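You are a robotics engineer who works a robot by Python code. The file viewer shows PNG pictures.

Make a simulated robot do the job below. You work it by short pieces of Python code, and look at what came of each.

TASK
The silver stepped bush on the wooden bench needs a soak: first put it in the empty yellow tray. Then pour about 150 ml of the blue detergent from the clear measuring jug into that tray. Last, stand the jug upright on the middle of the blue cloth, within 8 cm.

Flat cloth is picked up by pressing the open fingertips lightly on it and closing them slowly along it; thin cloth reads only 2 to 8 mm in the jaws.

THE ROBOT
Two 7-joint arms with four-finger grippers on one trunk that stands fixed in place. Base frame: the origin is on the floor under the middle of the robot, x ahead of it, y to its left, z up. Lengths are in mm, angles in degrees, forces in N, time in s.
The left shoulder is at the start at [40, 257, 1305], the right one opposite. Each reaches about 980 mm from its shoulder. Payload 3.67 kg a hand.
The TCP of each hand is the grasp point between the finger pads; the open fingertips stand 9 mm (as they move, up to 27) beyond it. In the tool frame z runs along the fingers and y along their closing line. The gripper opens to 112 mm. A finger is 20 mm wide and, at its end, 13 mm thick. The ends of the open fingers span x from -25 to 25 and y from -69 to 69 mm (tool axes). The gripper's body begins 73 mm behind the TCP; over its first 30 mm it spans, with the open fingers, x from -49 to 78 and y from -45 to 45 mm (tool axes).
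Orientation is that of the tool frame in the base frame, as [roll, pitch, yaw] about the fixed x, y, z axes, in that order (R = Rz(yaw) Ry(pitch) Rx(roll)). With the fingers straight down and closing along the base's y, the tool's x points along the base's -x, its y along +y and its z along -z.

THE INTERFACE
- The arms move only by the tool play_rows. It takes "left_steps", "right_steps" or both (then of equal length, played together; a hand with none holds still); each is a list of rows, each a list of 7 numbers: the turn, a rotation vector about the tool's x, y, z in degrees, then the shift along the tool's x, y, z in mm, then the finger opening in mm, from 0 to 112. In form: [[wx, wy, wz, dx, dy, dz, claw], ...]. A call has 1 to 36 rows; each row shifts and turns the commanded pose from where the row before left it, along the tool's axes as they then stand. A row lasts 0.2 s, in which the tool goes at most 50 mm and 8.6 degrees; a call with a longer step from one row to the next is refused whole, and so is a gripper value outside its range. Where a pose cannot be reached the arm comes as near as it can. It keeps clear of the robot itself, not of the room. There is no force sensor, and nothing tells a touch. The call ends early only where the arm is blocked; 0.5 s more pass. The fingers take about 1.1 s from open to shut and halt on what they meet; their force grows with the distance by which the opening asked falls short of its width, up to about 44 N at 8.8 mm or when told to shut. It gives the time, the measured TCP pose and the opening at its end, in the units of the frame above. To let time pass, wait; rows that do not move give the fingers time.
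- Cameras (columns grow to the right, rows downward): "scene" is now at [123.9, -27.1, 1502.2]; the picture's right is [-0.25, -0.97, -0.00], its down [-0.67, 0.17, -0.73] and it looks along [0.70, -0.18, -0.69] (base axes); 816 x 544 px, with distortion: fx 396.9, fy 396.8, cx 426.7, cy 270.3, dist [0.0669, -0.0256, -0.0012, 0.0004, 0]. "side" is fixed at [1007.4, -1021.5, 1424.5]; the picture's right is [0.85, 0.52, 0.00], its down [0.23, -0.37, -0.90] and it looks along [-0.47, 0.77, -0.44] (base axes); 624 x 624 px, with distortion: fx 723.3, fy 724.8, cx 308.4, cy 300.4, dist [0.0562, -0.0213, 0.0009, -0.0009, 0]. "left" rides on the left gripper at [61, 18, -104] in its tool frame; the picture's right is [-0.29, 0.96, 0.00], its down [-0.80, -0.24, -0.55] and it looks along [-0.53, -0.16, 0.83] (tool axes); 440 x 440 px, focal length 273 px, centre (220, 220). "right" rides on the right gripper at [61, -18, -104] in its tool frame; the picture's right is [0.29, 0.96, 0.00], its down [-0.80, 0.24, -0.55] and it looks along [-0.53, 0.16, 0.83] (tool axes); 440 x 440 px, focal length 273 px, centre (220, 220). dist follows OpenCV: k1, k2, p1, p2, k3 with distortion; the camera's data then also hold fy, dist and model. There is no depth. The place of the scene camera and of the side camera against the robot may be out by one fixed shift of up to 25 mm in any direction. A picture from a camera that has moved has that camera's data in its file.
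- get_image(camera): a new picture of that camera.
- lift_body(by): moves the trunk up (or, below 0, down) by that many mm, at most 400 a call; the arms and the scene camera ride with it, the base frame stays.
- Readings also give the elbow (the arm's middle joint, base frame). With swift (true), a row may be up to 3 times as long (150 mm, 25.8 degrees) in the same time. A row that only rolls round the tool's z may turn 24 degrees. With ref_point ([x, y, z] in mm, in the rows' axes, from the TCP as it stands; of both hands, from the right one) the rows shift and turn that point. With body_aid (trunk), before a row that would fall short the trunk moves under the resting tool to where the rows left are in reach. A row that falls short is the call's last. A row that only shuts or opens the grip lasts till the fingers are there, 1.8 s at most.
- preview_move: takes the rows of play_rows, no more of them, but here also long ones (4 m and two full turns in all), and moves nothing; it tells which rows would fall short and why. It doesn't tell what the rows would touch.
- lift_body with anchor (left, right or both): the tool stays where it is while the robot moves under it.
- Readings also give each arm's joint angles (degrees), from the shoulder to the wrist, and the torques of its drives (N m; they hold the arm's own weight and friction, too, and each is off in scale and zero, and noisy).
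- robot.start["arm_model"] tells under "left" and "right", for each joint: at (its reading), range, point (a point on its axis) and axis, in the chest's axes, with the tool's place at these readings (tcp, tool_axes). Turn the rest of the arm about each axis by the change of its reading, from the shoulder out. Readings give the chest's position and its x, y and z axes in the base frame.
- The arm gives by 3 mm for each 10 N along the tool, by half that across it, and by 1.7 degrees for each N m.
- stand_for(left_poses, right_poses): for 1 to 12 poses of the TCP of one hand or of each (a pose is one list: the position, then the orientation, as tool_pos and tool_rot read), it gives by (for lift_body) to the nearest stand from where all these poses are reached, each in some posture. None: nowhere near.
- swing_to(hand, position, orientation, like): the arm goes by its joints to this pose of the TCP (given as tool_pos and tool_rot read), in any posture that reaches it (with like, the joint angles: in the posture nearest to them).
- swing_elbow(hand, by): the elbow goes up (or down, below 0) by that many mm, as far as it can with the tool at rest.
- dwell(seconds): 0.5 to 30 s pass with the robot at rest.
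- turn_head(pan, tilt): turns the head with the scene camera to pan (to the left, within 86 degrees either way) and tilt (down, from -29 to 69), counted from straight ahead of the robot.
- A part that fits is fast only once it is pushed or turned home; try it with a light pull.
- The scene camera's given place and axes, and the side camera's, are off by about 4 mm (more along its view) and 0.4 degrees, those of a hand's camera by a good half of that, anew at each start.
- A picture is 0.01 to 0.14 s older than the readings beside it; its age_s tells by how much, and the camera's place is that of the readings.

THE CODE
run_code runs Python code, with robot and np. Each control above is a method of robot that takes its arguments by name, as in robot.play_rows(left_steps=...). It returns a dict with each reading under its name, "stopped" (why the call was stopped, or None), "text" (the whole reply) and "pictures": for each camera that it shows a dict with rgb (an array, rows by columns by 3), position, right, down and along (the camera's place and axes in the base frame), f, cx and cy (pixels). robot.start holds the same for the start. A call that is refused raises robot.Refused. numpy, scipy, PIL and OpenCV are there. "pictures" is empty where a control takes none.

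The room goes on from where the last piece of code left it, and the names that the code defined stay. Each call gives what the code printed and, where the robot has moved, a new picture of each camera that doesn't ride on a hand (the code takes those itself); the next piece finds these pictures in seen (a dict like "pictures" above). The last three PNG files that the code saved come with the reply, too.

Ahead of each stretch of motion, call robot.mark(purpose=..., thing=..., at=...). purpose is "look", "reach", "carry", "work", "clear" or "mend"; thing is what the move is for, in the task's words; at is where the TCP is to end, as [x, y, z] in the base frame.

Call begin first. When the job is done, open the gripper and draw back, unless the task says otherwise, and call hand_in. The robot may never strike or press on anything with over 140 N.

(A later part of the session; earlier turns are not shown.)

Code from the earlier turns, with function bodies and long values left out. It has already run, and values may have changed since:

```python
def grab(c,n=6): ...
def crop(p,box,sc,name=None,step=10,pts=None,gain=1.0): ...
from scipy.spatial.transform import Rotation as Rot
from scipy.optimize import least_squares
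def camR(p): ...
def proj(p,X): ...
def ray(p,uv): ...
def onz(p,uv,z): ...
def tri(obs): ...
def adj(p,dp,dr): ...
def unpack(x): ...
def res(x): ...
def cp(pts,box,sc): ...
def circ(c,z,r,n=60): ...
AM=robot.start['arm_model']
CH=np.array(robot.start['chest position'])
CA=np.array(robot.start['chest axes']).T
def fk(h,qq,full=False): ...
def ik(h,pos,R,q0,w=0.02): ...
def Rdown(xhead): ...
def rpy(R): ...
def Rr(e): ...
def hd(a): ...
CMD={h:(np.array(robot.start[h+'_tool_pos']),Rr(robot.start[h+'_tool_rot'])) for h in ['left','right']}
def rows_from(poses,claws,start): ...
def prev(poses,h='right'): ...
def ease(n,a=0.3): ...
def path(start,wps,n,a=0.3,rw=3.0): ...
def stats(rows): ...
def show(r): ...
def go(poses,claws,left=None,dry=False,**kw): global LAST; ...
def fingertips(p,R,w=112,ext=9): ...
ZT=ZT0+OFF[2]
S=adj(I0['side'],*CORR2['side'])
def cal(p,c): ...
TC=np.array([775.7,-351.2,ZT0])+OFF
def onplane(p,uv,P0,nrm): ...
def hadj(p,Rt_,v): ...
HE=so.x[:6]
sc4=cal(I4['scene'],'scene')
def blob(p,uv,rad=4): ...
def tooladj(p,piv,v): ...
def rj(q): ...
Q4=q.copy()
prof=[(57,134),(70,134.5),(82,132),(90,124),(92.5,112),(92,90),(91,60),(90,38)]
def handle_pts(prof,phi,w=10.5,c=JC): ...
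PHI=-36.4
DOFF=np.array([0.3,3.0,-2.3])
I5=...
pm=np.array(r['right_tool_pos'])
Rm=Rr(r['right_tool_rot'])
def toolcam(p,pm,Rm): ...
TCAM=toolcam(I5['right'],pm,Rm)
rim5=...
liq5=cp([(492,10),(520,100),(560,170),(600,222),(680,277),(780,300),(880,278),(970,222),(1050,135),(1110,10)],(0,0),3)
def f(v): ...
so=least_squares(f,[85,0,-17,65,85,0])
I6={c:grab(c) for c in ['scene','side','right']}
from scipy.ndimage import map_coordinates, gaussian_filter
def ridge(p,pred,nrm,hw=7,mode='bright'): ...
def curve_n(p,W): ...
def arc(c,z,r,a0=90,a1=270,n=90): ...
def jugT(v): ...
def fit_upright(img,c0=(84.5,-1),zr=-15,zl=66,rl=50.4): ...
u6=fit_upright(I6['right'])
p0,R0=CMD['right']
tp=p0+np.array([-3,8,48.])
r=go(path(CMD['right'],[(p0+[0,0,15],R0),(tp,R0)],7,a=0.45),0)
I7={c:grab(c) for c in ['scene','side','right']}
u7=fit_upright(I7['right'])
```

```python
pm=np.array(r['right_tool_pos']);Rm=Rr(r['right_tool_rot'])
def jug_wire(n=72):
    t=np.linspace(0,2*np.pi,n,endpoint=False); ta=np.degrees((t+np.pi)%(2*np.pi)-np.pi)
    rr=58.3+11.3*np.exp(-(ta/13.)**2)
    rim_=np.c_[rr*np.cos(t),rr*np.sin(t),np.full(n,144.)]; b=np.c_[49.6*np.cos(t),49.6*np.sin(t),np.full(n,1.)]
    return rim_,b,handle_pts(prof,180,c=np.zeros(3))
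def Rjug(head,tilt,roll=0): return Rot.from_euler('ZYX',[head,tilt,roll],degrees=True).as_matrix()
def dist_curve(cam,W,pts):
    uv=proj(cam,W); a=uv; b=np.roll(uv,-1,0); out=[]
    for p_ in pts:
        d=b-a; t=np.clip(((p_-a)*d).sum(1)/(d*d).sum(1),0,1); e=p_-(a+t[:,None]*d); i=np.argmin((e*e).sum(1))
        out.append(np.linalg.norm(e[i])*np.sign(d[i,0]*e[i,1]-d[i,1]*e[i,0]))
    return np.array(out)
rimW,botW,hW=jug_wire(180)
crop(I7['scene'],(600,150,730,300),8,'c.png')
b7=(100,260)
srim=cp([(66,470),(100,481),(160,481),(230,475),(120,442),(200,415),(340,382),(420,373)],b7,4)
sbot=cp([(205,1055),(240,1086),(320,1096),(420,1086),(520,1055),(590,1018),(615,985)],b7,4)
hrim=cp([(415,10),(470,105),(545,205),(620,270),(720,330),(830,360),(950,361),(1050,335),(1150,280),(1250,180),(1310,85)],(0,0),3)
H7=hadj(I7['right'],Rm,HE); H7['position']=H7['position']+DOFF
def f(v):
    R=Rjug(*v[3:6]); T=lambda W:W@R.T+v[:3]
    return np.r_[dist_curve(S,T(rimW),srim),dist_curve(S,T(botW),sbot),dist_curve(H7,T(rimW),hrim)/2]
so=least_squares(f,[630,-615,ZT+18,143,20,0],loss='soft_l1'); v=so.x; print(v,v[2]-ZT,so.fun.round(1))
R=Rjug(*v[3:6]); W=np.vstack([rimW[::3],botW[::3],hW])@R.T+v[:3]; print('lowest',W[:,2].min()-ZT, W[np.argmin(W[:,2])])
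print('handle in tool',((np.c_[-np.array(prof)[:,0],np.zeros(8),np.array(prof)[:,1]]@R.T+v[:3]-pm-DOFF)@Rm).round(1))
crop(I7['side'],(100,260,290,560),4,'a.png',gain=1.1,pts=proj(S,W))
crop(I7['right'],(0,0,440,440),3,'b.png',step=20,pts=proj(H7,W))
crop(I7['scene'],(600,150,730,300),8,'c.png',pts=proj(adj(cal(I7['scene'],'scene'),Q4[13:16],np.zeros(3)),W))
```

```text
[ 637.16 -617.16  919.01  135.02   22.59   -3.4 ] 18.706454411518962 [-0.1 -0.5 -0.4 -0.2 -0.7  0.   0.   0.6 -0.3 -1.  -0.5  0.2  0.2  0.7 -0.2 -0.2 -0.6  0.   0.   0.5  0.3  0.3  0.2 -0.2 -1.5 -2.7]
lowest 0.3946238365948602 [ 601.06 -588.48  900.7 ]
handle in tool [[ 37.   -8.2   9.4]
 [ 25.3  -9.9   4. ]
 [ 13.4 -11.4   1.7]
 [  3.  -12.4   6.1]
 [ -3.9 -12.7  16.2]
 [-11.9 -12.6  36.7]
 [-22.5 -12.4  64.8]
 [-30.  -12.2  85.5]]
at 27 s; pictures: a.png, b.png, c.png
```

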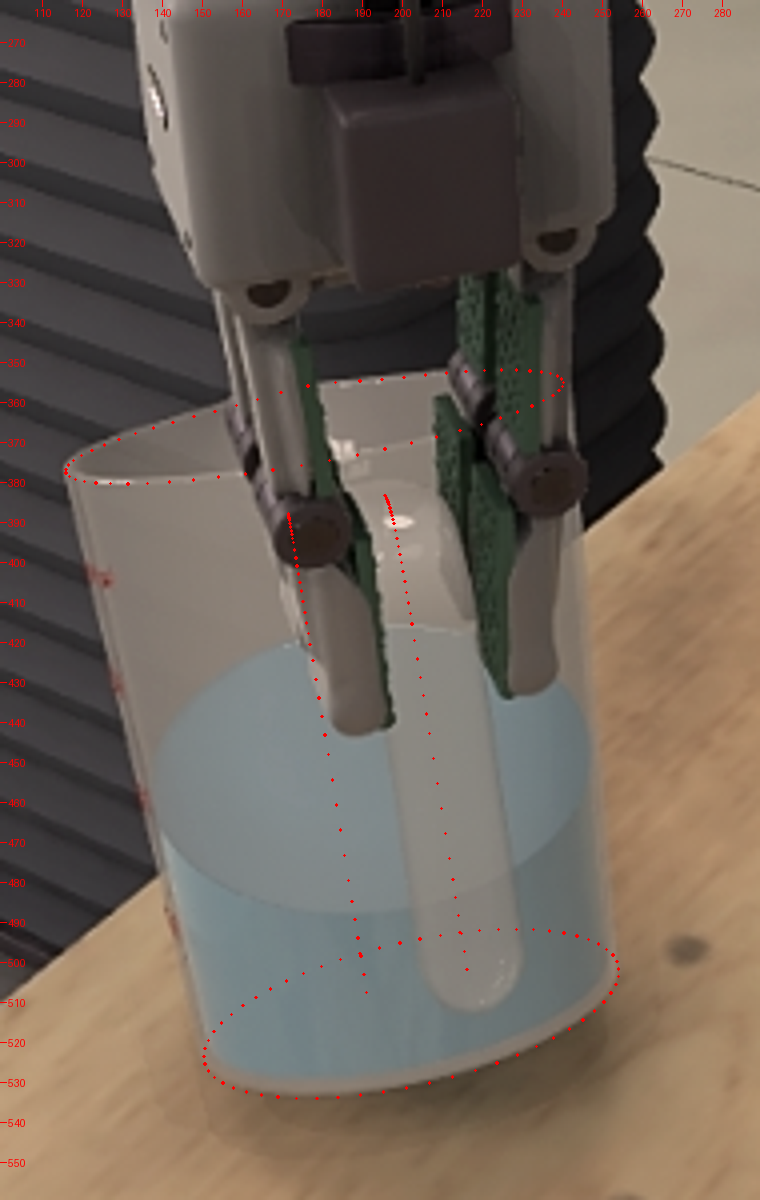

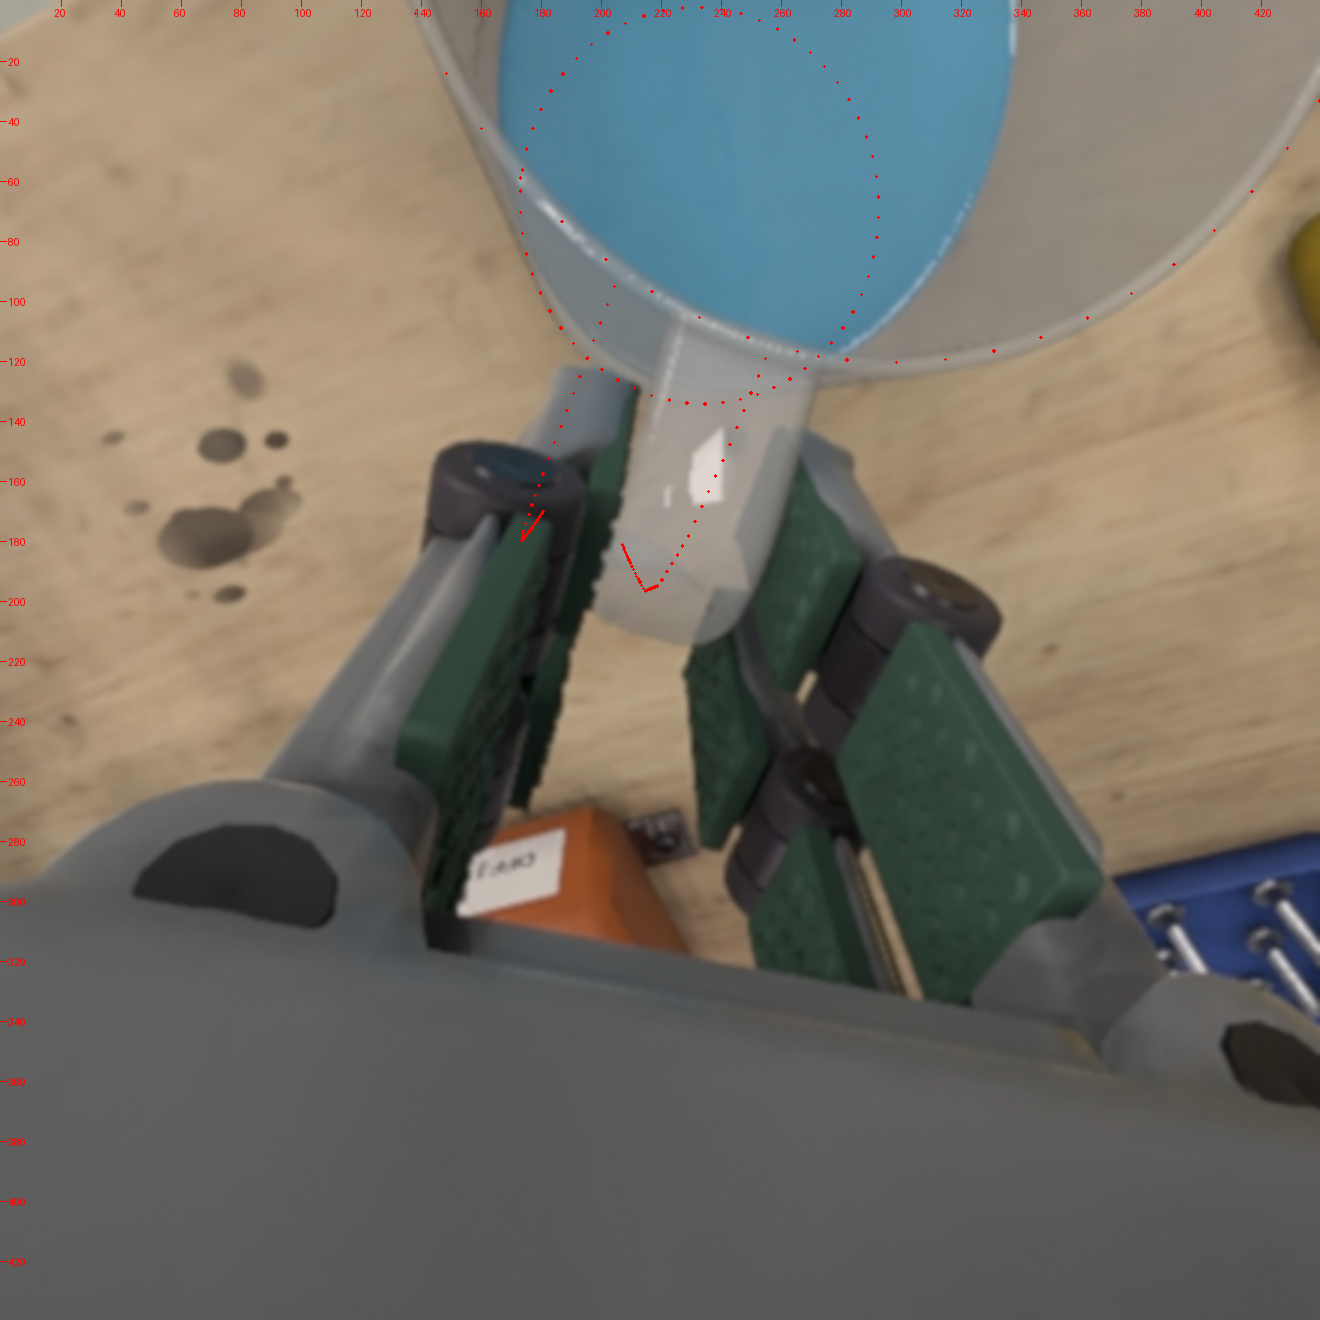

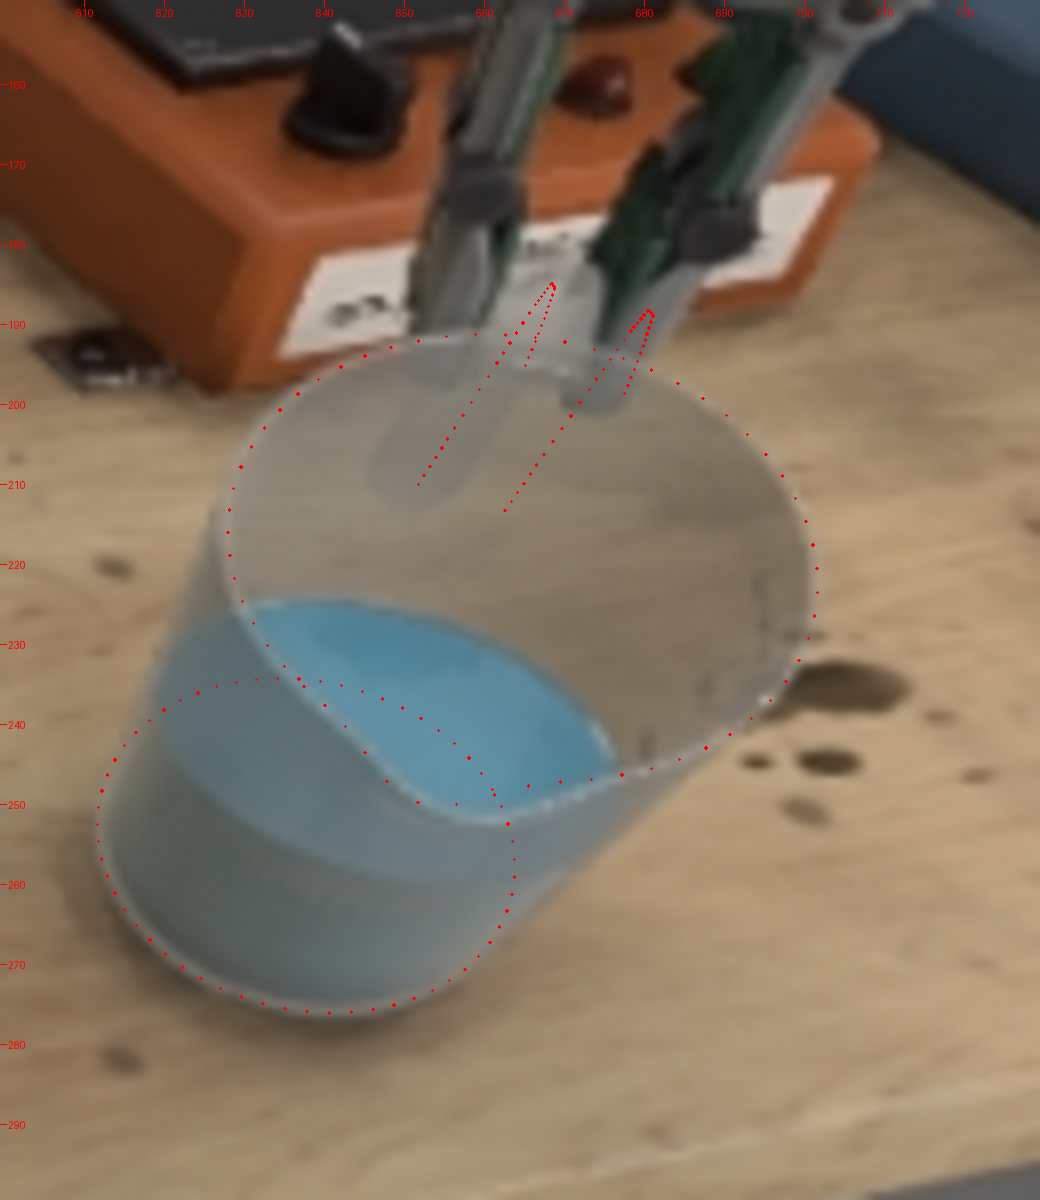

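```python
def f(v):
    R=Rjug(143.3,v[3],v[4]); T=lambda W:W@R.T+v[:3]
    return np.r_[dist_curve(S,T(rimW),srim),dist_curve(S,T(botW),sbot),dist_curve(H7,T(rimW),hrim)/2]
so=least_squares(f,[637,-617,ZT+18,22,0],loss='soft_l1'); v=so.x; print(v,so.cost)
R=Rjug(143.3,v[3],v[4]); E=R@np.array([49.6,0,0])+v[:3]; print('edge',E,E[2]-ZT)
# things near by
print('bench edge',[onz(sc4,uv,ZT).round() for uv in [(650,297),(700,288),(460,341)]])
print('hot plate',[onz(sc4,uv,ZT).round() for uv in [(628,198.5),(700,187),(580,165)]],'blue tray',[onz(sc4,uv,ZT).round() for uv in [(490,190),(557,181)]],'grey',[onz(sc4,uv,ZT).round() for uv in [(377,209),(473,196)]],'sponge',[onz(sc4,uv,ZT).round() for uv in [(340,265),(370,264)]], 'press',[onz(sc4,uv,ZT).round() for uv in [(812,224),(690,152)]])
def Rside(head,pitch):
    z=hd(head)*np.cos(np.radians(pitch))+np.array([0,0,-np.sin(np.radians(pitch))]); x=hd(head)*np.sin(np.radians(pitch))+np.array([0,0,np.cos(np.radians(pitch))])
    return np.c_[x,np.cross(z,x),z]
def setdown(phi1,n):
    p0,R0=CMD['right']; E0=E-DOFF; d=p0-E0; a0=np.degrees(np.arctan2(d[1],d[0])); rad0=np.hypot(*d[:2]); h0=p0[2]-(ZT-DOFF[2])
    L0,L1=np.hypot(rad0,h0),np.hypot(137.6,133); b0,b1=np.arctan2(rad0,h0),np.arctan2(137.6,133); out=[]
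    for s in ease(n,0.35):
        u=s**1.8; L=L0+(L1-L0)*u; b=b0+(b1-b0)*u; dphi=(phi1-PHI)*s
        out.append((np.r_[E0[:2],ZT-DOFF[2]]+L*np.sin(b)*hd(a0+dphi)+[0,0,L*np.cos(b)],Rot.from_euler('z',dphi,degrees=True).as_matrix()@R0))
    return out
pr=setdown(-88,16); qq=np.array(r['right_joint angles'])
for p_,R_ in pr:
    qq,e=ik('right',p_,R_,qq); print(p_.round(0),qq.round(0),round(e,1))
go(pr,0,dry=True)
JN=np.r_[E[:2],ZT]+49.6*hd(-88)
for pitch in [25,35]:
    Rs=Rside(2,pitch); tg=JN+92*hd(-88)+[0,0,82]-6*Rs[:,2]
    Tj=(Rjug(92,0).T@(tg-JN),Rjug(92,0).T@Rs)
    def at_lip(lip,head,tilt):
        Rj=Rjug(head,tilt); return lip-Rj@np.array([69.5,0,144])+Rj@Tj[0],Rj@Tj[1]
    lip=TC+25*hd(20)+[0,0,85]
    CL=np.array([715,221,ZT+2])
    seq=[('pre',tg-70*Rs[:,2],Rs),('g',tg,Rs),('lift',tg+[0,0,60],Rs),('t30',*at_lip(lip+[0,-40,70],105,30)),('t55',*at_lip(lip,110,55)),('t72',*at_lip(lip,110,72)),('back',*at_lip(lip+[-30,0,130],110,0)),('mid',*at_lip(np.array([690,0,ZT+220]),110,0)),('cloth',*at_lip(CL+69.5*hd(110)+[0,0,144],110,0))]
    q_=np.array([60,60,-60,60,-100,50,-40.])
    for nm,p_,R_ in seq:
        q_,e=ik('right',p_,R_,q_); print(pitch,nm,p_.round(0),q_.round(0),round(e,1),fk('right',q_,True)[2][3].round(0))
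```

```text
[ 637.05 -616.95  918.97   22.75   -0.23] 4.847523042596473
edge [ 600.37 -589.62  899.79] -0.5181167041074559
bench edge [array([ 538., -585.,  900.]), array([ 536., -694.,  900.]), array([ 526., -191.,  900.])]
hot plate [array([ 853., -749.,  900.]), array([ 852., -960.,  900.]), array([1042., -720.,  900.])] blue tray [array([ 983., -421.,  900.]), array([ 979., -616.,  900.])] grey [array([ 971., -111.,  900.]), array([ 967., -368.,  900.])] sponge [array([782.,  -0., 900.]), array([769., -63., 900.])] press [array([  650., -1087.,   900.]), array([ 1024., -1069.,   900.])]
[ 666. -642. 1077.] [  83.   50.  -74.   35. -102.   93. -159.] 0.0
[ 665. -643. 1077.] [  83.   50.  -74.   35. -102.   93. -157.] 0.0
[ 664. -646. 1077.] [  83.   50.  -73.   35. -102.   93. -156.] 0.0
[ 661. -650. 1076.] [  83.   51.  -73.   35. -102.   93. -153.] 0.0
[ 658. -657. 1075.] [  83.   51.  -73.   35. -102.   93. -149.] 0.0
[ 655. -664. 1073.] [  83.   51.  -73.   34. -102.   93. -145.] 0.0
[ 651. -672. 1070.] [  83.   51.  -73.   33. -102.   92. -142.] 0.0
[ 647. -681. 1067.] [  83.   51.  -73.   31. -102.   92. -138.] 0.0
[ 641. -690. 1063.] [  82.   52.  -73.   31. -102.   91. -135.] 0.0
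[ 635. -700. 1058.] [  82.   52.  -73.   30. -102.   91. -131.] 0.0
[ 628. -709. 1053.] [  81.   53.  -72.   30. -102.   90. -127.] 0.0
[ 620. -717. 1047.] [  80.   54.  -72.   31. -101.   90. -123.] 0.0
[ 613. -724. 1042.] [  79.   55.  -72.   31. -101.   90. -120.] 0.0
[ 608. -728. 1038.] [  79.   56.  -72.   32. -101.   89. -118.] 0.0
[ 606. -730. 1036.] [  78.   57.  -72.   33. -101.   89. -117.] 0.0
[ 605. -730. 1036.] [  78.   57.  -72.   33. -100.   89. -117.] 0.0
{'right_steps': (16, np.float64(4.8), np.float64(13.3))} every row is in reach
25 pre [ 536. -734. 1014.] [ 131.  110. -143.   84.  -44.   21.  -65.] 0.0 [ -20. -593. 1217.]
25 g [ 600. -731.  985.] [ 103.   87. -138.   73.   32.   19. -120.] 0.1 [  86. -606. 1291.]
25 lift [ 600. -731. 1045.] [  99.   93. -122.   78.   -8.   16.  -85.] 0.0 [  51. -609. 1289.]
25 t30 [ 841. -546. 1085.] [  94.   56. -119.   61.  -15.    0.  -92.] 0.0 [ 260. -533. 1304.]
25 t55 [ 846. -475. 1083.] [  94.   54. -122.   71.  -26.  -18. -103.] 0.0 [ 271. -523. 1305.]
25 t72 [ 834. -442. 1121.] [ 101.   54. -128.   80.  -23.  -31. -120.] 0.0 [ 269. -524. 1328.]
25 back [ 823. -494. 1056.] [  92.   56. -119.   59.    6.   19.  -88.] 0.0 [ 263. -530. 1297.]
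25 mid [ 740. -154. 1061.] [  96.   47. -117.  100.    9.  -29.  -86.] 0.0 [ 303. -492. 1315.]
25 cloth [741. 133. 987.] [  82.    6. -112.   72.   11.  -44.  -81.] 0.0 [ 388. -263. 1244.]
35 pre [ 543. -733. 1026.] [ 71.  99. -95.  85. -35.  19. -58.] 0.0 [  17. -608. 1309.]
35 g [ 600. -731.  986.] [ 69.  88. -96.  73. -26.  18. -66.] 0.0 [  82. -606. 1285.]
35 lift [ 600. -731. 1046.] [ 71.  92. -91.  78. -46.  22. -47.] 0.0 [  61. -608. 1298.]
35 t30 [ 842. -545. 1085.] [  80.   57.  -89.   62. -114.   22.   -9.] 0.0 [ 255. -533. 1265.]
35 t55 [ 846. -474. 1084.] [  53.   50.  -52.   73. -164.   30.   -6.] 0.3 [ 246. -511. 1172.]
35 t72 [ 834. -441. 1121.] [  51.  -23.   56.   80. -164.   34. -142.] 19.1 [ 311. -144. 1108.]
35 back [ 823. -494. 1057.] [  55.    6.   43.   56. -164.   74.  -61.] 0.0 [ 337. -316. 1124.]
35 mid [ 741. -153. 1062.] [  25.    2.   -7.   98. -164.   68.  -10.] 0.0 [ 220. -267. 1001.]
35 cloth [742. 133. 988.] [  61.    6.  -77.   70. -164.   51.   58.] 0.1 [ 352. -264. 1140.]
at 27 s; pictures: scene, side
```

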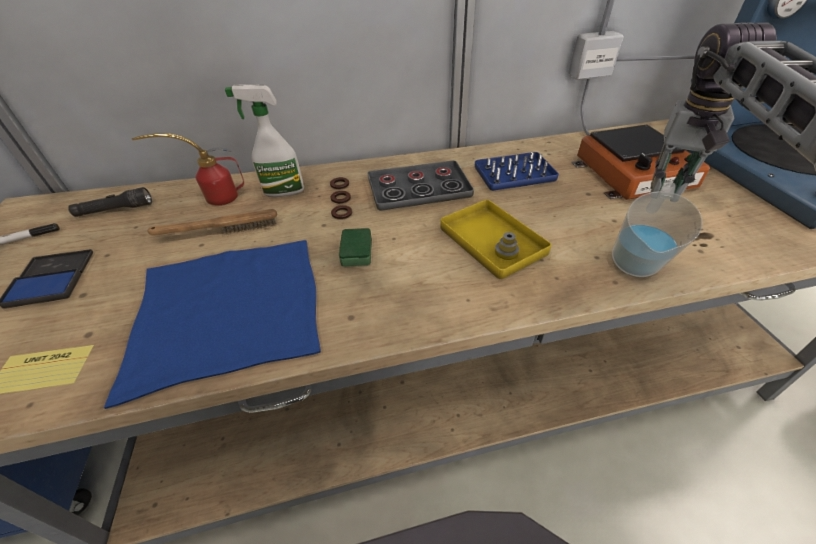

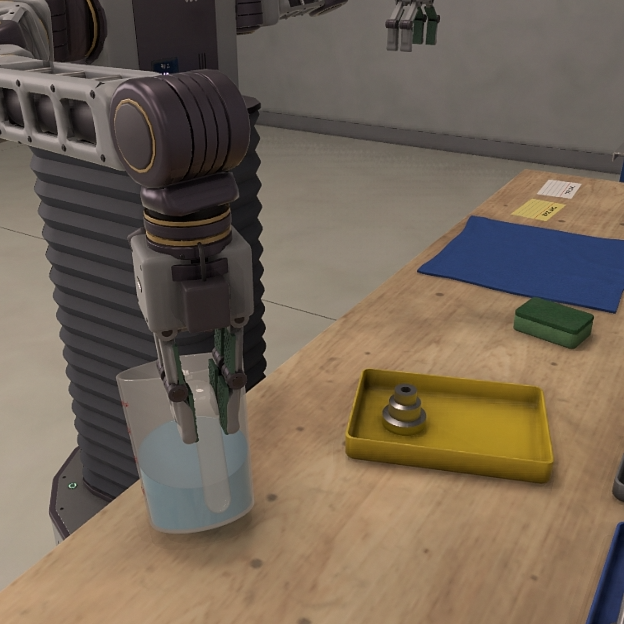

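```python
def jac(h,qq):
    m=AM[h]; R=np.eye(3); t=np.zeros(3); pts=[];axs=[]
    for a,p,ax,v in zip(m['at'],m['point'],m['axis'],qq):
        p=np.array(p);ax=np.array(ax)/np.linalg.norm(ax); pts.append(CH+CA@(R@p+t)); axs.append(CA@R@ax)
        Ri=Rot.from_rotvec(ax*np.radians(v-a)).as_matrix(); t=t+R@(p-Ri@p); R=R@Ri
    pos=CH+CA@(R@np.array(m['tcp'])+t); RR=CA@R@np.array(m['tool_axes']).T
    J=np.array([np.r_[np.cross(a,pos-p)/250,a] for a,p in zip(axs,pts)]).T
    return pos,RR,J,pts
def track(poses,q0,D=0):
    qq=np.array(q0,float); out=[]
    for p_,R_ in poses:
        for it in range(6):
            pos,RR,J,pts=jac('right',qq); e=np.r_[(p_+[0,0,D]-pos)/250,Rot.from_matrix(R_@RR.T).as_rotvec()]
            qq=qq+np.degrees(J.T@np.linalg.solve(J@J.T+1e-4*np.eye(6),e))
            if np.linalg.norm(e)<1e-3: break
        out.append(np.r_[qq,np.linalg.norm(e)*250,pts[3]-[0,0,D],np.linalg.norm(pts[5]-pts[1])])
    return np.array(out)
def plan(pitch,s,hf,D,phi=-85,verbose=False):
    JN=np.r_[E[:2],ZT]+49.6*hd(phi); Rs=Rside(phi+90,pitch); tg=JN+92*hd(phi)+[0,0,82]-6*Rs[:,2]
    Tj=(Rjug(phi+180,0).T@(tg-JN),Rjug(phi+180,0).T@Rs)
    def at_lip(lip,head,tilt):
        Rj=Rjug(head,tilt); return lip-Rj@np.array([69.5,0,144])+Rj@Tj[0],Rj@Tj[1]
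    lip=TC+15*hd(20)-10*hd(s)+[0,0,85]; CL=np.array([715,221,ZT+2])
    top=(JN+88*hd(phi)+[0,0,133],Rdown(phi+180))
    seq=[(top[0]+[0,0,50],top[1]),(tg-110*Rs[:,2]+40*hd(phi),Rs),(tg,Rs),(tg+[0,0,60],Rs),at_lip(lip+[-30,-30,70],s-5,25),at_lip(lip,s,55),at_lip(lip,s,72),at_lip(lip,s,55),at_lip(lip+[-50,20,130],s+5,0),at_lip(np.array([660,0,ZT+220]),(s+hf)/2+10,0),at_lip(CL+69.5*hd(hf)+[0,0,144],hf,0)]
    q_,_=ik('right',top[0]+[0,0,D],top[1],np.array([79,55,-72,31,-101,90,-120.])); st=top; res=[]
    for k,w in enumerate(seq):
        o=track(path(st,[w],8,a=0.05),q_,D); 
        if verbose: print(k,w[0].round(0),o[-1].round(0))
        q_=o[-1,:7]; st=w; res.append(o)
    o=np.vstack(res); return o
for D in [0,150]:
  for pitch in [25,35]:
    for s,hf in [(100,140),(120,160),(140,175)]:
        o=plan(pitch,s,hf,D); print(D,pitch,s,hf,'min|j6|',np.abs(o[:,5]).min().round(),'lo',o[:,:7].min(0).round(),'hi',o[:,:7].max(0).round(),'err',o[:,7].max().round(1),'elz',o[:,10].min().round(),'reach',o[16:,11].max().round())
```

```text
0 25 100 140 min|j6| 2.0 lo [  39.    1. -151.   30. -192.  -14. -121.] hi [113. 100. -58.  89.  24.  93.  44.] err 0.2 elz 1225.0 reach 702.0
0 25 120 160 min|j6| 0.0 lo [  39.  -25. -102.  -13. -103.  -14. -121.] hi [ 83. 100. -58.  76.  24.  93. -64.] err 134.6 elz 1188.0 reach 753.0
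0 25 140 175 min|j6| 10.0 lo [ -741.   -24. -1196.   -18. -1914. -1439.  -148.] hi [ 800.  426.  479. 1638.   36.   93. 1186.] err 1326.3 elz 1008.0 reach 754.0
0 35 100 140 min|j6| 21.0 lo [  44.    3.  -78.   30. -186.   21. -121.] hi [ 83. 100. -59.  87. -14.  93.  19.] err 0.2 elz 1175.0 reach 709.0
0 35 120 160 min|j6| 15.0 lo [  44.  -17.  -85.    4. -176.   15. -121.] hi [ 83. 100. -53.  77. -14.  93. -10.] err 57.4 elz 1176.0 reach 744.0
0 35 140 175 min|j6| 11.0 lo [ -123.  -159.  -699. -1491.  -122.   -11. -2441.] hi [2071. 1706.   94.   77. 2615. 1403.  -54.] err 1256.3 elz 1100.0 reach 754.0
150 25 100 140 min|j6| 31.0 lo [  96.  -30.  -76.  -74. -111.   31. -183.] hi [127.  51. -10.  24. -13. 103. -99.] err 4.7 elz 1189.0 reach 670.0
150 25 120 160 min|j6| 41.0 lo [  90.  -23.  -76.  -63. -111.   41. -191.] hi [127.  51. -23.  24. -41. 103. -84.] err 4.7 elz 1186.0 reach 739.0
150 25 140 175 min|j6| 39.0 lo [ -438.  -735. -1127.   -63.  -175.    39.  -131.] hi [4057.   51.  -29.  547. 1745.  502. 1734.] err 1708.8 elz 985.0 reach 754.0
150 35 100 140 min|j6| 19.0 lo [  96.  -35.  -76.  -70. -111.   19. -158.] hi [126.  51. -22.  24. -23. 103. -73.] err 4.7 elz 1189.0 reach 684.0
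150 35 120 160 min|j6| 32.0 lo [  88.  -24.  -76.  -61. -111.   32. -185.] hi [125.  51. -32.  24. -31. 103. -68.] err 4.7 elz 1169.0 reach 749.0
150 35 140 175 min|j6| 44.0 lo [-1352.  -244.  -148.   -73. -3444. -1885.  -287.] hi [ 125. 1166.  963. 2451.  204.  389.  626.] err 1486.0 elz 880.0 reach 754.0
at 27 s; pictures: none, as the robot has not moved
```

```python
def plan(pitch,s,hf,D,phi=-85,j3=-80,verbose=False):
    JN=np.r_[E[:2],ZT]+49.6*hd(phi); Rs=Rside(phi+90,pitch); tg=JN+92*hd(phi)+[0,0,82]-6*Rs[:,2]
    Tj=(Rjug(phi+180,0).T@(tg-JN),Rjug(phi+180,0).T@Rs)
    def at_lip(lip,head,tilt):
        Rj=Rjug(head,tilt); return lip-Rj@np.array([69.5,0,144])+Rj@Tj[0],Rj@Tj[1]
    lip=TC+15*hd(20)-10*hd(s)+[0,0,85]; CL=np.array([715,221,ZT+2])
    seq=[(tg-70*Rs[:,2],Rs),(tg,Rs),(tg+[0,0,60],Rs),at_lip(lip+[-40,-30,70],s-5,25),at_lip(lip,s,55),at_lip(lip,s,72),at_lip(lip,s,55),at_lip(lip+[-50,20,130],s+5,0),at_lip(np.array([660,0,ZT+220]),(s+hf)/2+5,0),at_lip(CL+69.5*hd(hf)+[0,0,144],hf,0)]
    q_,_=ik('right',seq[1][0]+[0,0,D],seq[1][1],np.array([j3*-1.0,85,j3,70,-40,35,-50.]),w=0.05); st=seq[1]; res=[]
    for k,w in enumerate(seq[1:]):
        o=track(path(st,[w],8,a=0.05),q_,D); 
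        if verbose: print(k,w[0].round(0),o[-1].round(0))
        q_=o[-1,:7]; st=w; res.append(o)
    o=np.vstack(res); return o
for D in [0,100,200]:
  for pitch in [25,35]:
    for s,hf in [(100,125),(115,135),(130,135)]:
        o=plan(pitch,s,hf,D); print(D,pitch,s,hf,'min|j6|',np.abs(o[:,5]).min().round(),'lo',o[:,:7].min(0).round(),'hi',o[:,:7].max(0).round(),'err',o[:,7].max().round(1),'elz',o[:,10].min().round(),'reach',o[:,11].max().round())
o=plan(35,115,135,150,verbose=True)
```

```text
0 25 100 125 min|j6| 1.0 lo [  52.   10. -138.   66. -192.   -9. -108.] hi [106.  91. -81. 100.  16.  41.  64.] err 0.2 elz 1173.0 reach 665.0
0 25 115 135 min|j6| 0.0 lo [  52.   -2. -138.   51.  -66.  -25. -108.] hi [105.  91. -73.  88.  16.  35. -13.] err 0.2 elz 1222.0 reach 705.0
0 25 130 135 min|j6| 1.0 lo [  52.   -2. -136.   11.  -65.  -11. -149.] hi [ 95.  91. -61.  80.  16.  58. -14.] err 22.3 elz 1194.0 reach 753.0
0 35 100 125 min|j6| 19.0 lo [  63.    8.  -94.   63. -184.   19.  -70.] hi [ 81.  90. -87.  98. -24.  52.  48.] err 0.2 elz 1201.0 reach 673.0
0 35 115 135 min|j6| 6.0 lo [  63.    0. -130.   49. -185.    6.  -70.] hi [104.  90. -76.  86. -24.  39.  39.] err 0.2 elz 1224.0 reach 709.0
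0 35 130 135 min|j6| 1.0 lo [  63.  -40. -130.  -59.  -84.  -17. -100.] hi [101.  90. -55.  74. -24.  71. -54.] err 117.7 elz 1219.0 reach 751.0
100 25 100 125 min|j6| 17.0 lo [  71.   13.  -94.   74. -177.   17.  -75.] hi [ 80.  96. -77. 104. -18.  41.  51.] err 0.2 elz 1102.0 reach 639.0
100 25 115 135 min|j6| 3.0 lo [  70.   -6. -148.   57. -163.  -15.  -75.] hi [121.  96. -69.  92. -18.  37.  10.] err 0.2 elz 1147.0 reach 690.0
100 25 130 135 min|j6| 2.0 lo [  75.   -5. -145.   20.  -67.  -11. -117.] hi [111.  96. -73.  84. -18.  63.   4.] err 28.8 elz 1151.0 reach 750.0
100 35 100 125 min|j6| 29.0 lo [  73.   10.  -87.   70. -173.   29.  -46.] hi [ 82.  93. -76. 101. -49.  54.  41.] err 0.2 elz 1134.0 reach 652.0
100 35 115 135 min|j6| 26.0 lo [  73.    9.  -95.   54. -168.   26.  -46.] hi [ 90.  93. -77.  89. -49.  47.  21.] err 0.2 elz 1169.0 reach 699.0
100 35 130 135 min|j6| 10.0 lo [  73.    7. -108.   16. -138.   10.  -77.] hi [ 95.  93. -76.  81. -49.  64.  23.] err 11.4 elz 1164.0 reach 753.0
200 25 100 125 min|j6| 28.0 lo [  77.   14.  -82.   77. -162.   28.  -48.] hi [ 84.  97. -68. 104. -45.  44.  44.] err 0.2 elz 1046.0 reach 627.0
200 25 115 135 min|j6| 21.0 lo [  77.   14.  -90.   58. -142.   21.  -48.] hi [ 91.  97. -69.  92. -45.  46.  27.] err 0.2 elz 1088.0 reach 690.0
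200 25 130 135 min|j6| 18.0 lo [  77.   13.  -98.   21. -114.   18.  -97.] hi [ 95.  97. -68.  84. -45.  65.  32.] err 4.0 elz 1082.0 reach 754.0
200 35 100 125 min|j6| 40.0 lo [  78.   11.  -82.   72. -163.   40.  -33.] hi [ 89.  94. -69.  99. -63.  56.  36.] err 0.2 elz 1077.0 reach 646.0
200 35 115 135 min|j6| 34.0 lo [  78.   10.  -85.   52. -152.   34.  -39.] hi [ 90.  94. -69.  88. -63.  57.  16.] err 0.2 elz 1095.0 reach 703.0
200 35 130 135 min|j6| 21.0 lo [  78.  -47.  -79.  -60. -120.   21.  -85.] hi [112.  94. -60.  78. -59.  79. -28.] err 42.6 elz 1098.0 reach 753.0
0 [ 608. -731.  986.] [  76.   93.  -82.   78.  -57.   34.  -38.    0.   53. -609. 1156.  626.]
1 [ 608. -731. 1046.] [  79.   94.  -77.   78.  -64.   42.  -32.    0.   51. -609. 1160.  625.]
2 [ 811. -545. 1070.] [  84.   64.  -77.   69.  -97.   38.  -28.    0.  224. -557. 1144.  656.]
3 [ 852. -482. 1084.] [  85.   59.  -82.   74. -135.   30.  -16.    0.  251. -539. 1140.  639.]
4 [ 838. -451. 1121.] [  83.   60.  -80.   84. -160.   35.   -7.    0.  243. -545. 1136.  604.]
5 [ 852. -482. 1084.] [  85.   59.  -82.   74. -135.   29.  -16.    0.  251. -539. 1141.  639.]
6 [ 824. -475. 1057.] [  83.   54.  -72.   54.  -67.   52.  -41.    0.  271. -523. 1138.  700.]
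7 [ 760. -127. 1062.] [  89.   46.  -84.   89.  -94.   40.    4.    0.  306. -489. 1154.  582.]
8 [777. 152. 988.] [  86.   10.  -90.   64. -108.   34.   17.    0.  391. -283. 1130.  671.]
at 27 s; pictures: none, as the robot has not moved
```

```python
pr=setdown(-86,16)
robot.mark(purpose='mend',thing='clear measuring jug',at=pr[-1][0].tolist())
r=go(pr,0)
I8={c:grab(c) for c in ['scene','side','right']}
crop(I8['side'],(40,280,290,600),4,'a.png',gain=1.1)
crop(I8['right'],(0,0,440,440),2,'b.png',step=20,pts=np.vstack([u6[4],u6[5]]))
crop(I8['scene'],(610,150,770,310),7,'c.png')
```

```text
{'right_steps': (16, np.float64(4.6), np.float64(13.0))} every row is in reach
stopped None
t 30.4
right_tool_pos [609.0, -728.7, 1036.0]
right_tool_rot [-179.9, -0.3, 93.7]
right_gripper_width 22.1
right_joint angles [78.5, 56.9, -71.6, 33.4, -100.5, 89.6, -118.0]
right_joint torques [24.61, 6.38, 6.07, 2.74, -0.29, 0.24, -0.15]
right_elbow [252.6, -533.9, 1270.1]
chest position [5.6, -1.4, 1302.9]
at 30 s; pictures: scene, side, a.png, b.png, c.png
```

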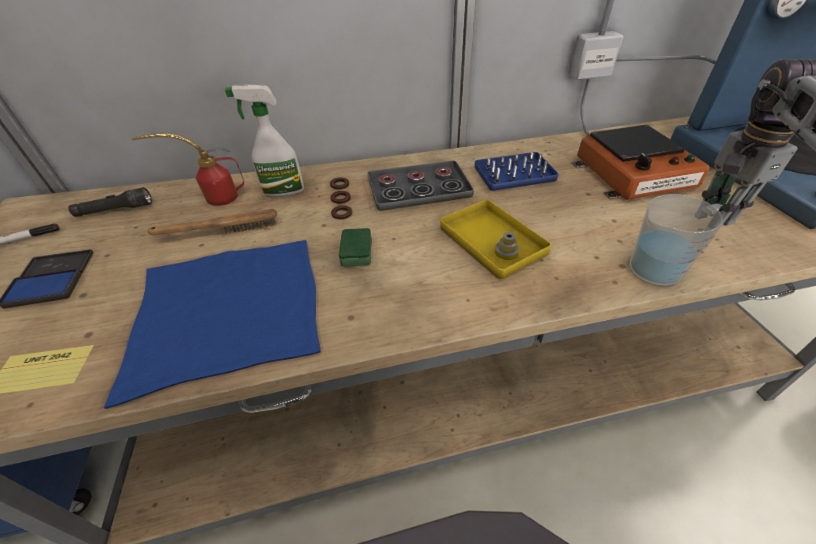

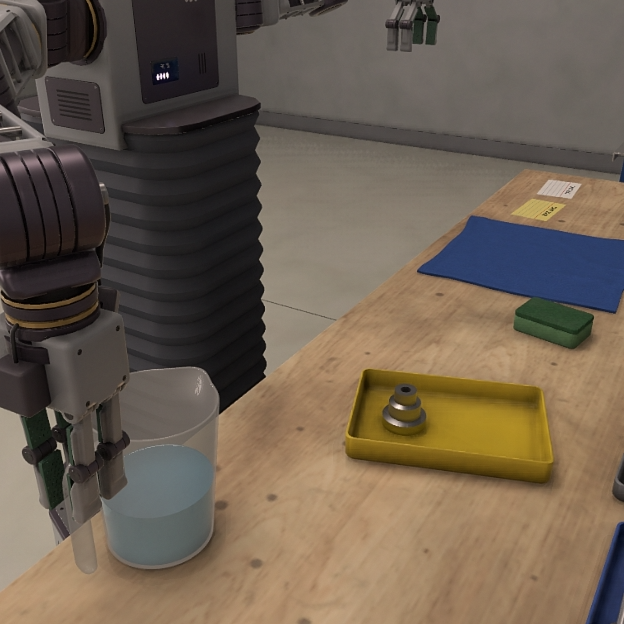

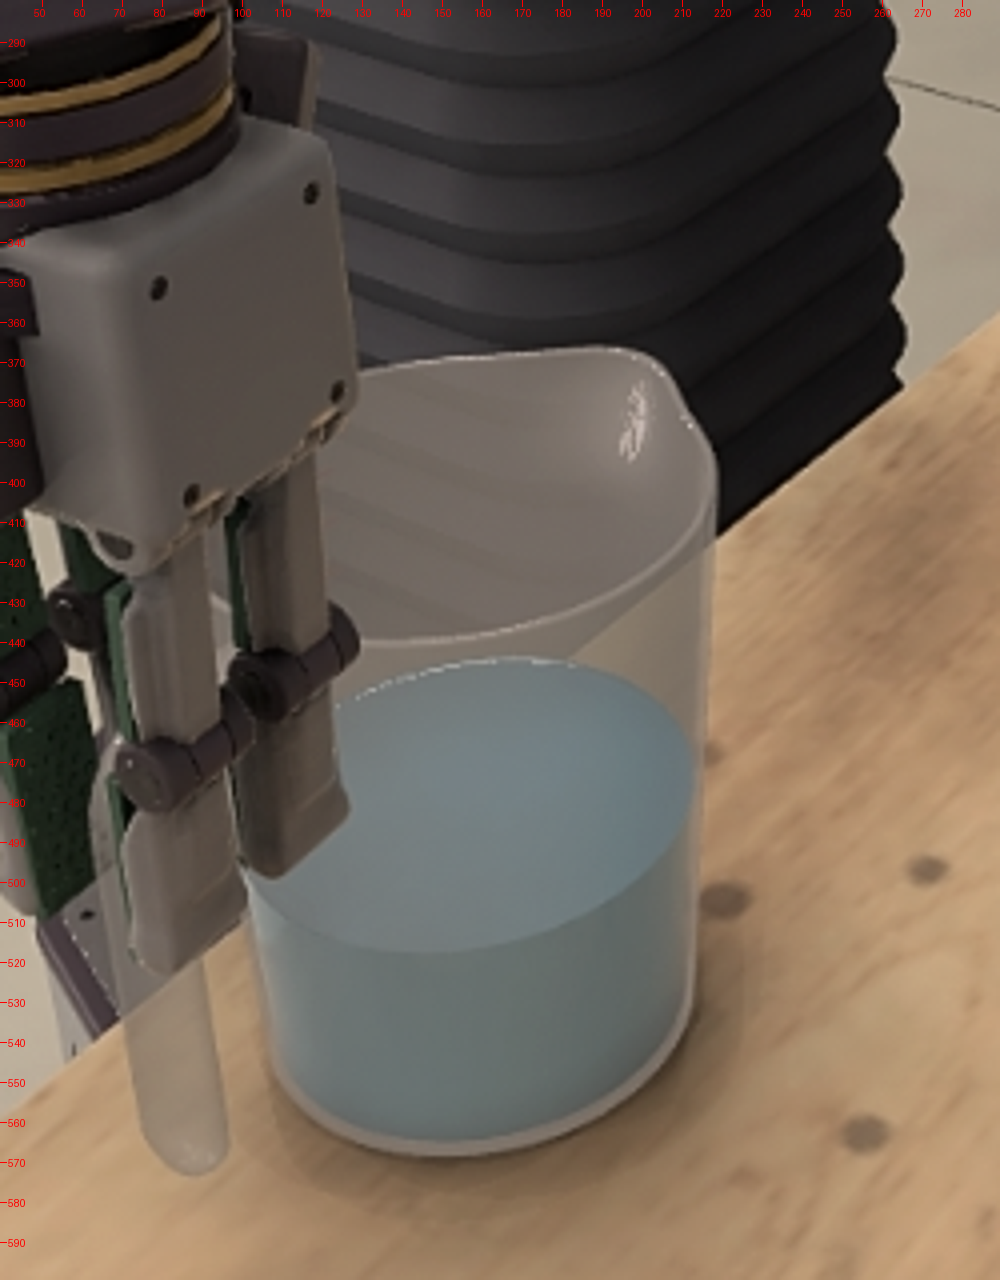

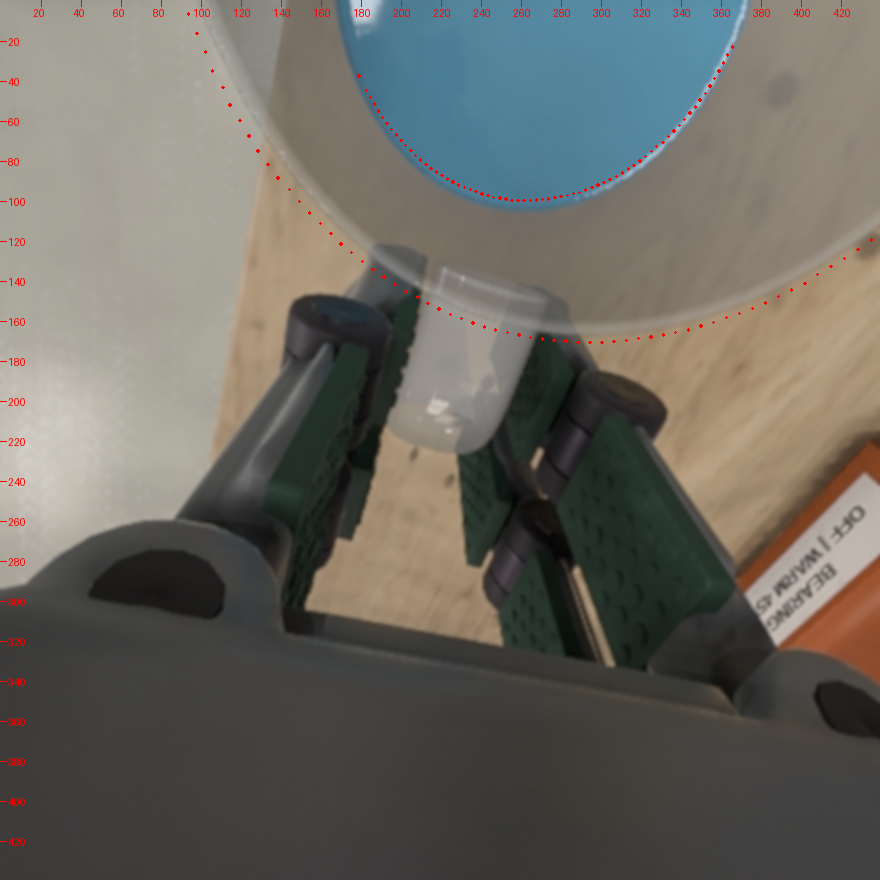

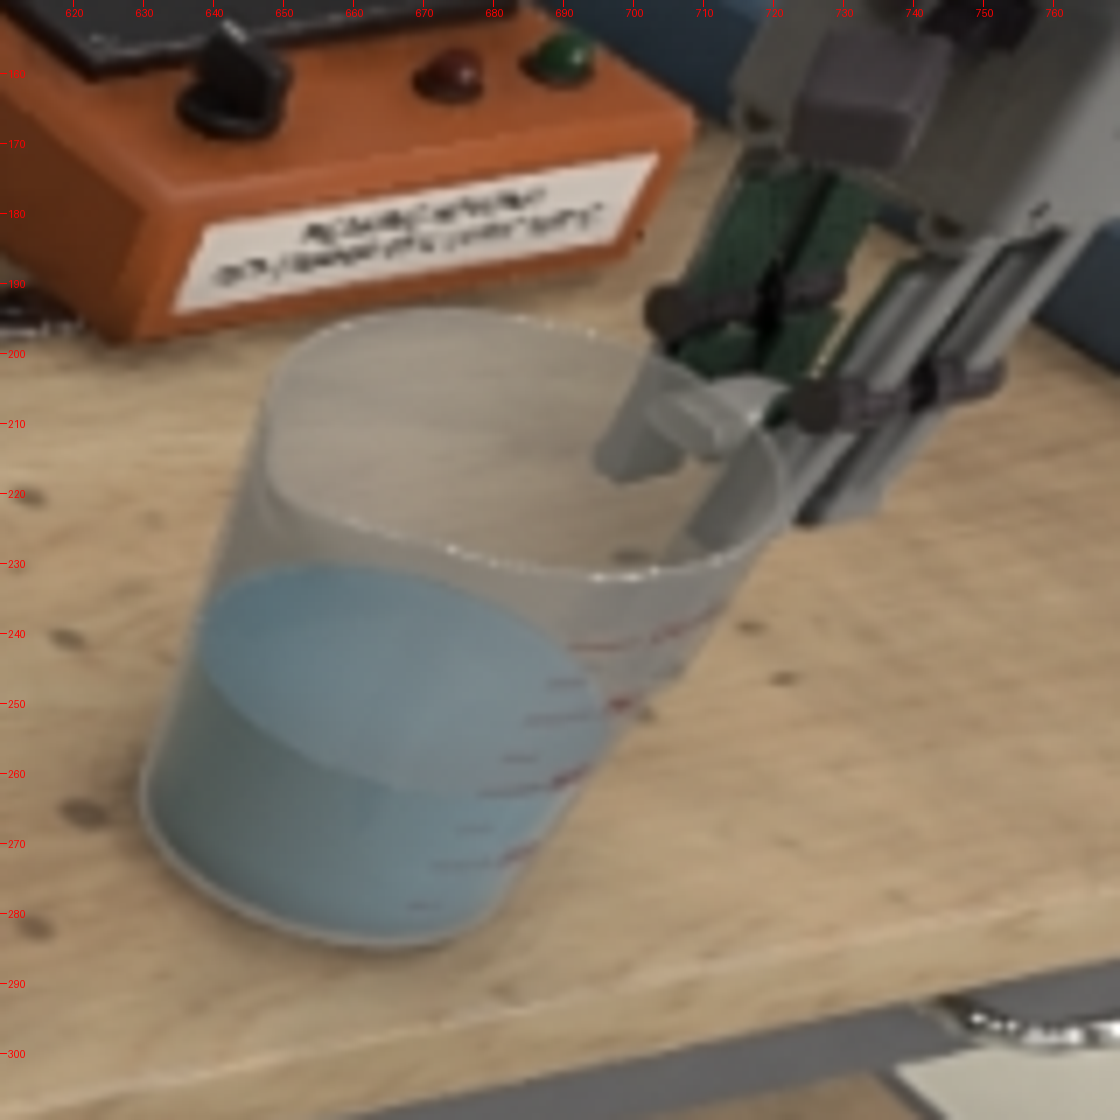

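```python
p0,R0=CMD['right']
robot.mark(purpose='mend',thing='clear measuring jug',at=(p0+[0,0,-3]).tolist())
r=go([(p0+[0,0,-2],R0),(p0+[0,0,-3],R0),(p0+[0,0,-3],R0),(p0+[0,0,-3],R0),(p0+[0,0,-3],R0)],[0,0,20,26,42])
I9={c:grab(c) for c in ['scene','side','right']}
crop(I9['side'],(40,340,250,600),4,'a.png',gain=1.1)
crop(I9['right'],(0,0,440,440),2,'b.png',step=20,pts=np.vstack([u6[4],u6[5]]))
JN=np.r_[E[:2],ZT]+49.6*hd(-86); Rs=Rside(4,35); tg=JN+93*hd(-86)+[0,0,82]-6*Rs[:,2]-DOFF
PRE=tg-85*Rs[:,2]
p0,R0=CMD['right']
pr=path(CMD['right'],[(p0+[0,-2,62],R0),(PRE+[0,0,200],Rs)],24,a=0.22)
print(track(pr,r['right_joint angles'])[::3].round(0))
go(pr,42,dry=True)
```

```text
{'right_steps': (5, np.float64(0.0), np.float64(2.0))} every row is in reach
stopped None
t 32.0
right_tool_pos [610.0, -728.3, 1032.5]
right_tool_rot [-179.9, 0.0, 93.9]
right_gripper_width 41.9
right_joint angles [78.1, 57.1, -71.6, 33.8, -100.4, 89.1, -118.1]
right_joint torques [23.99, 5.83, 6.25, 2.58, 0.16, 0.14, -0.04]
right_elbow [255.1, -536.1, 1268.1]
chest position [5.3, -1.3, 1302.9]
[[  79.   55.  -72.   30. -101.   89. -120.    0.  265. -526. 1270.  742.]
 [  82.   56.  -72.   31. -102.   92. -120.    0.  264. -529. 1284.  742.]
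 [  86.   58.  -69.   31. -100.   95. -113.    0.  255. -537. 1300.  741.]
 [  84.   65.  -64.   39.  -92.   93.  -96.    0.  217. -562. 1301.  730.]
 [  79.   74.  -59.   51.  -83.   87.  -78.    0.  165. -587. 1298.  707.]
 [  73.   85.  -58.   63.  -72.   75.  -61.    0.  100. -604. 1304.  674.]
 [  69.   97.  -61.   76.  -62.   58.  -46.    0.   33. -609. 1324.  631.]
 [  67.  105.  -65.   86.  -58.   45.  -34.    0.  -10. -604. 1341.  596.]]
{'right_steps': (24, np.float64(6.3), np.float64(18.8))} every row is in reach
at 32 s; pictures: scene, side, a.png, b.png
```

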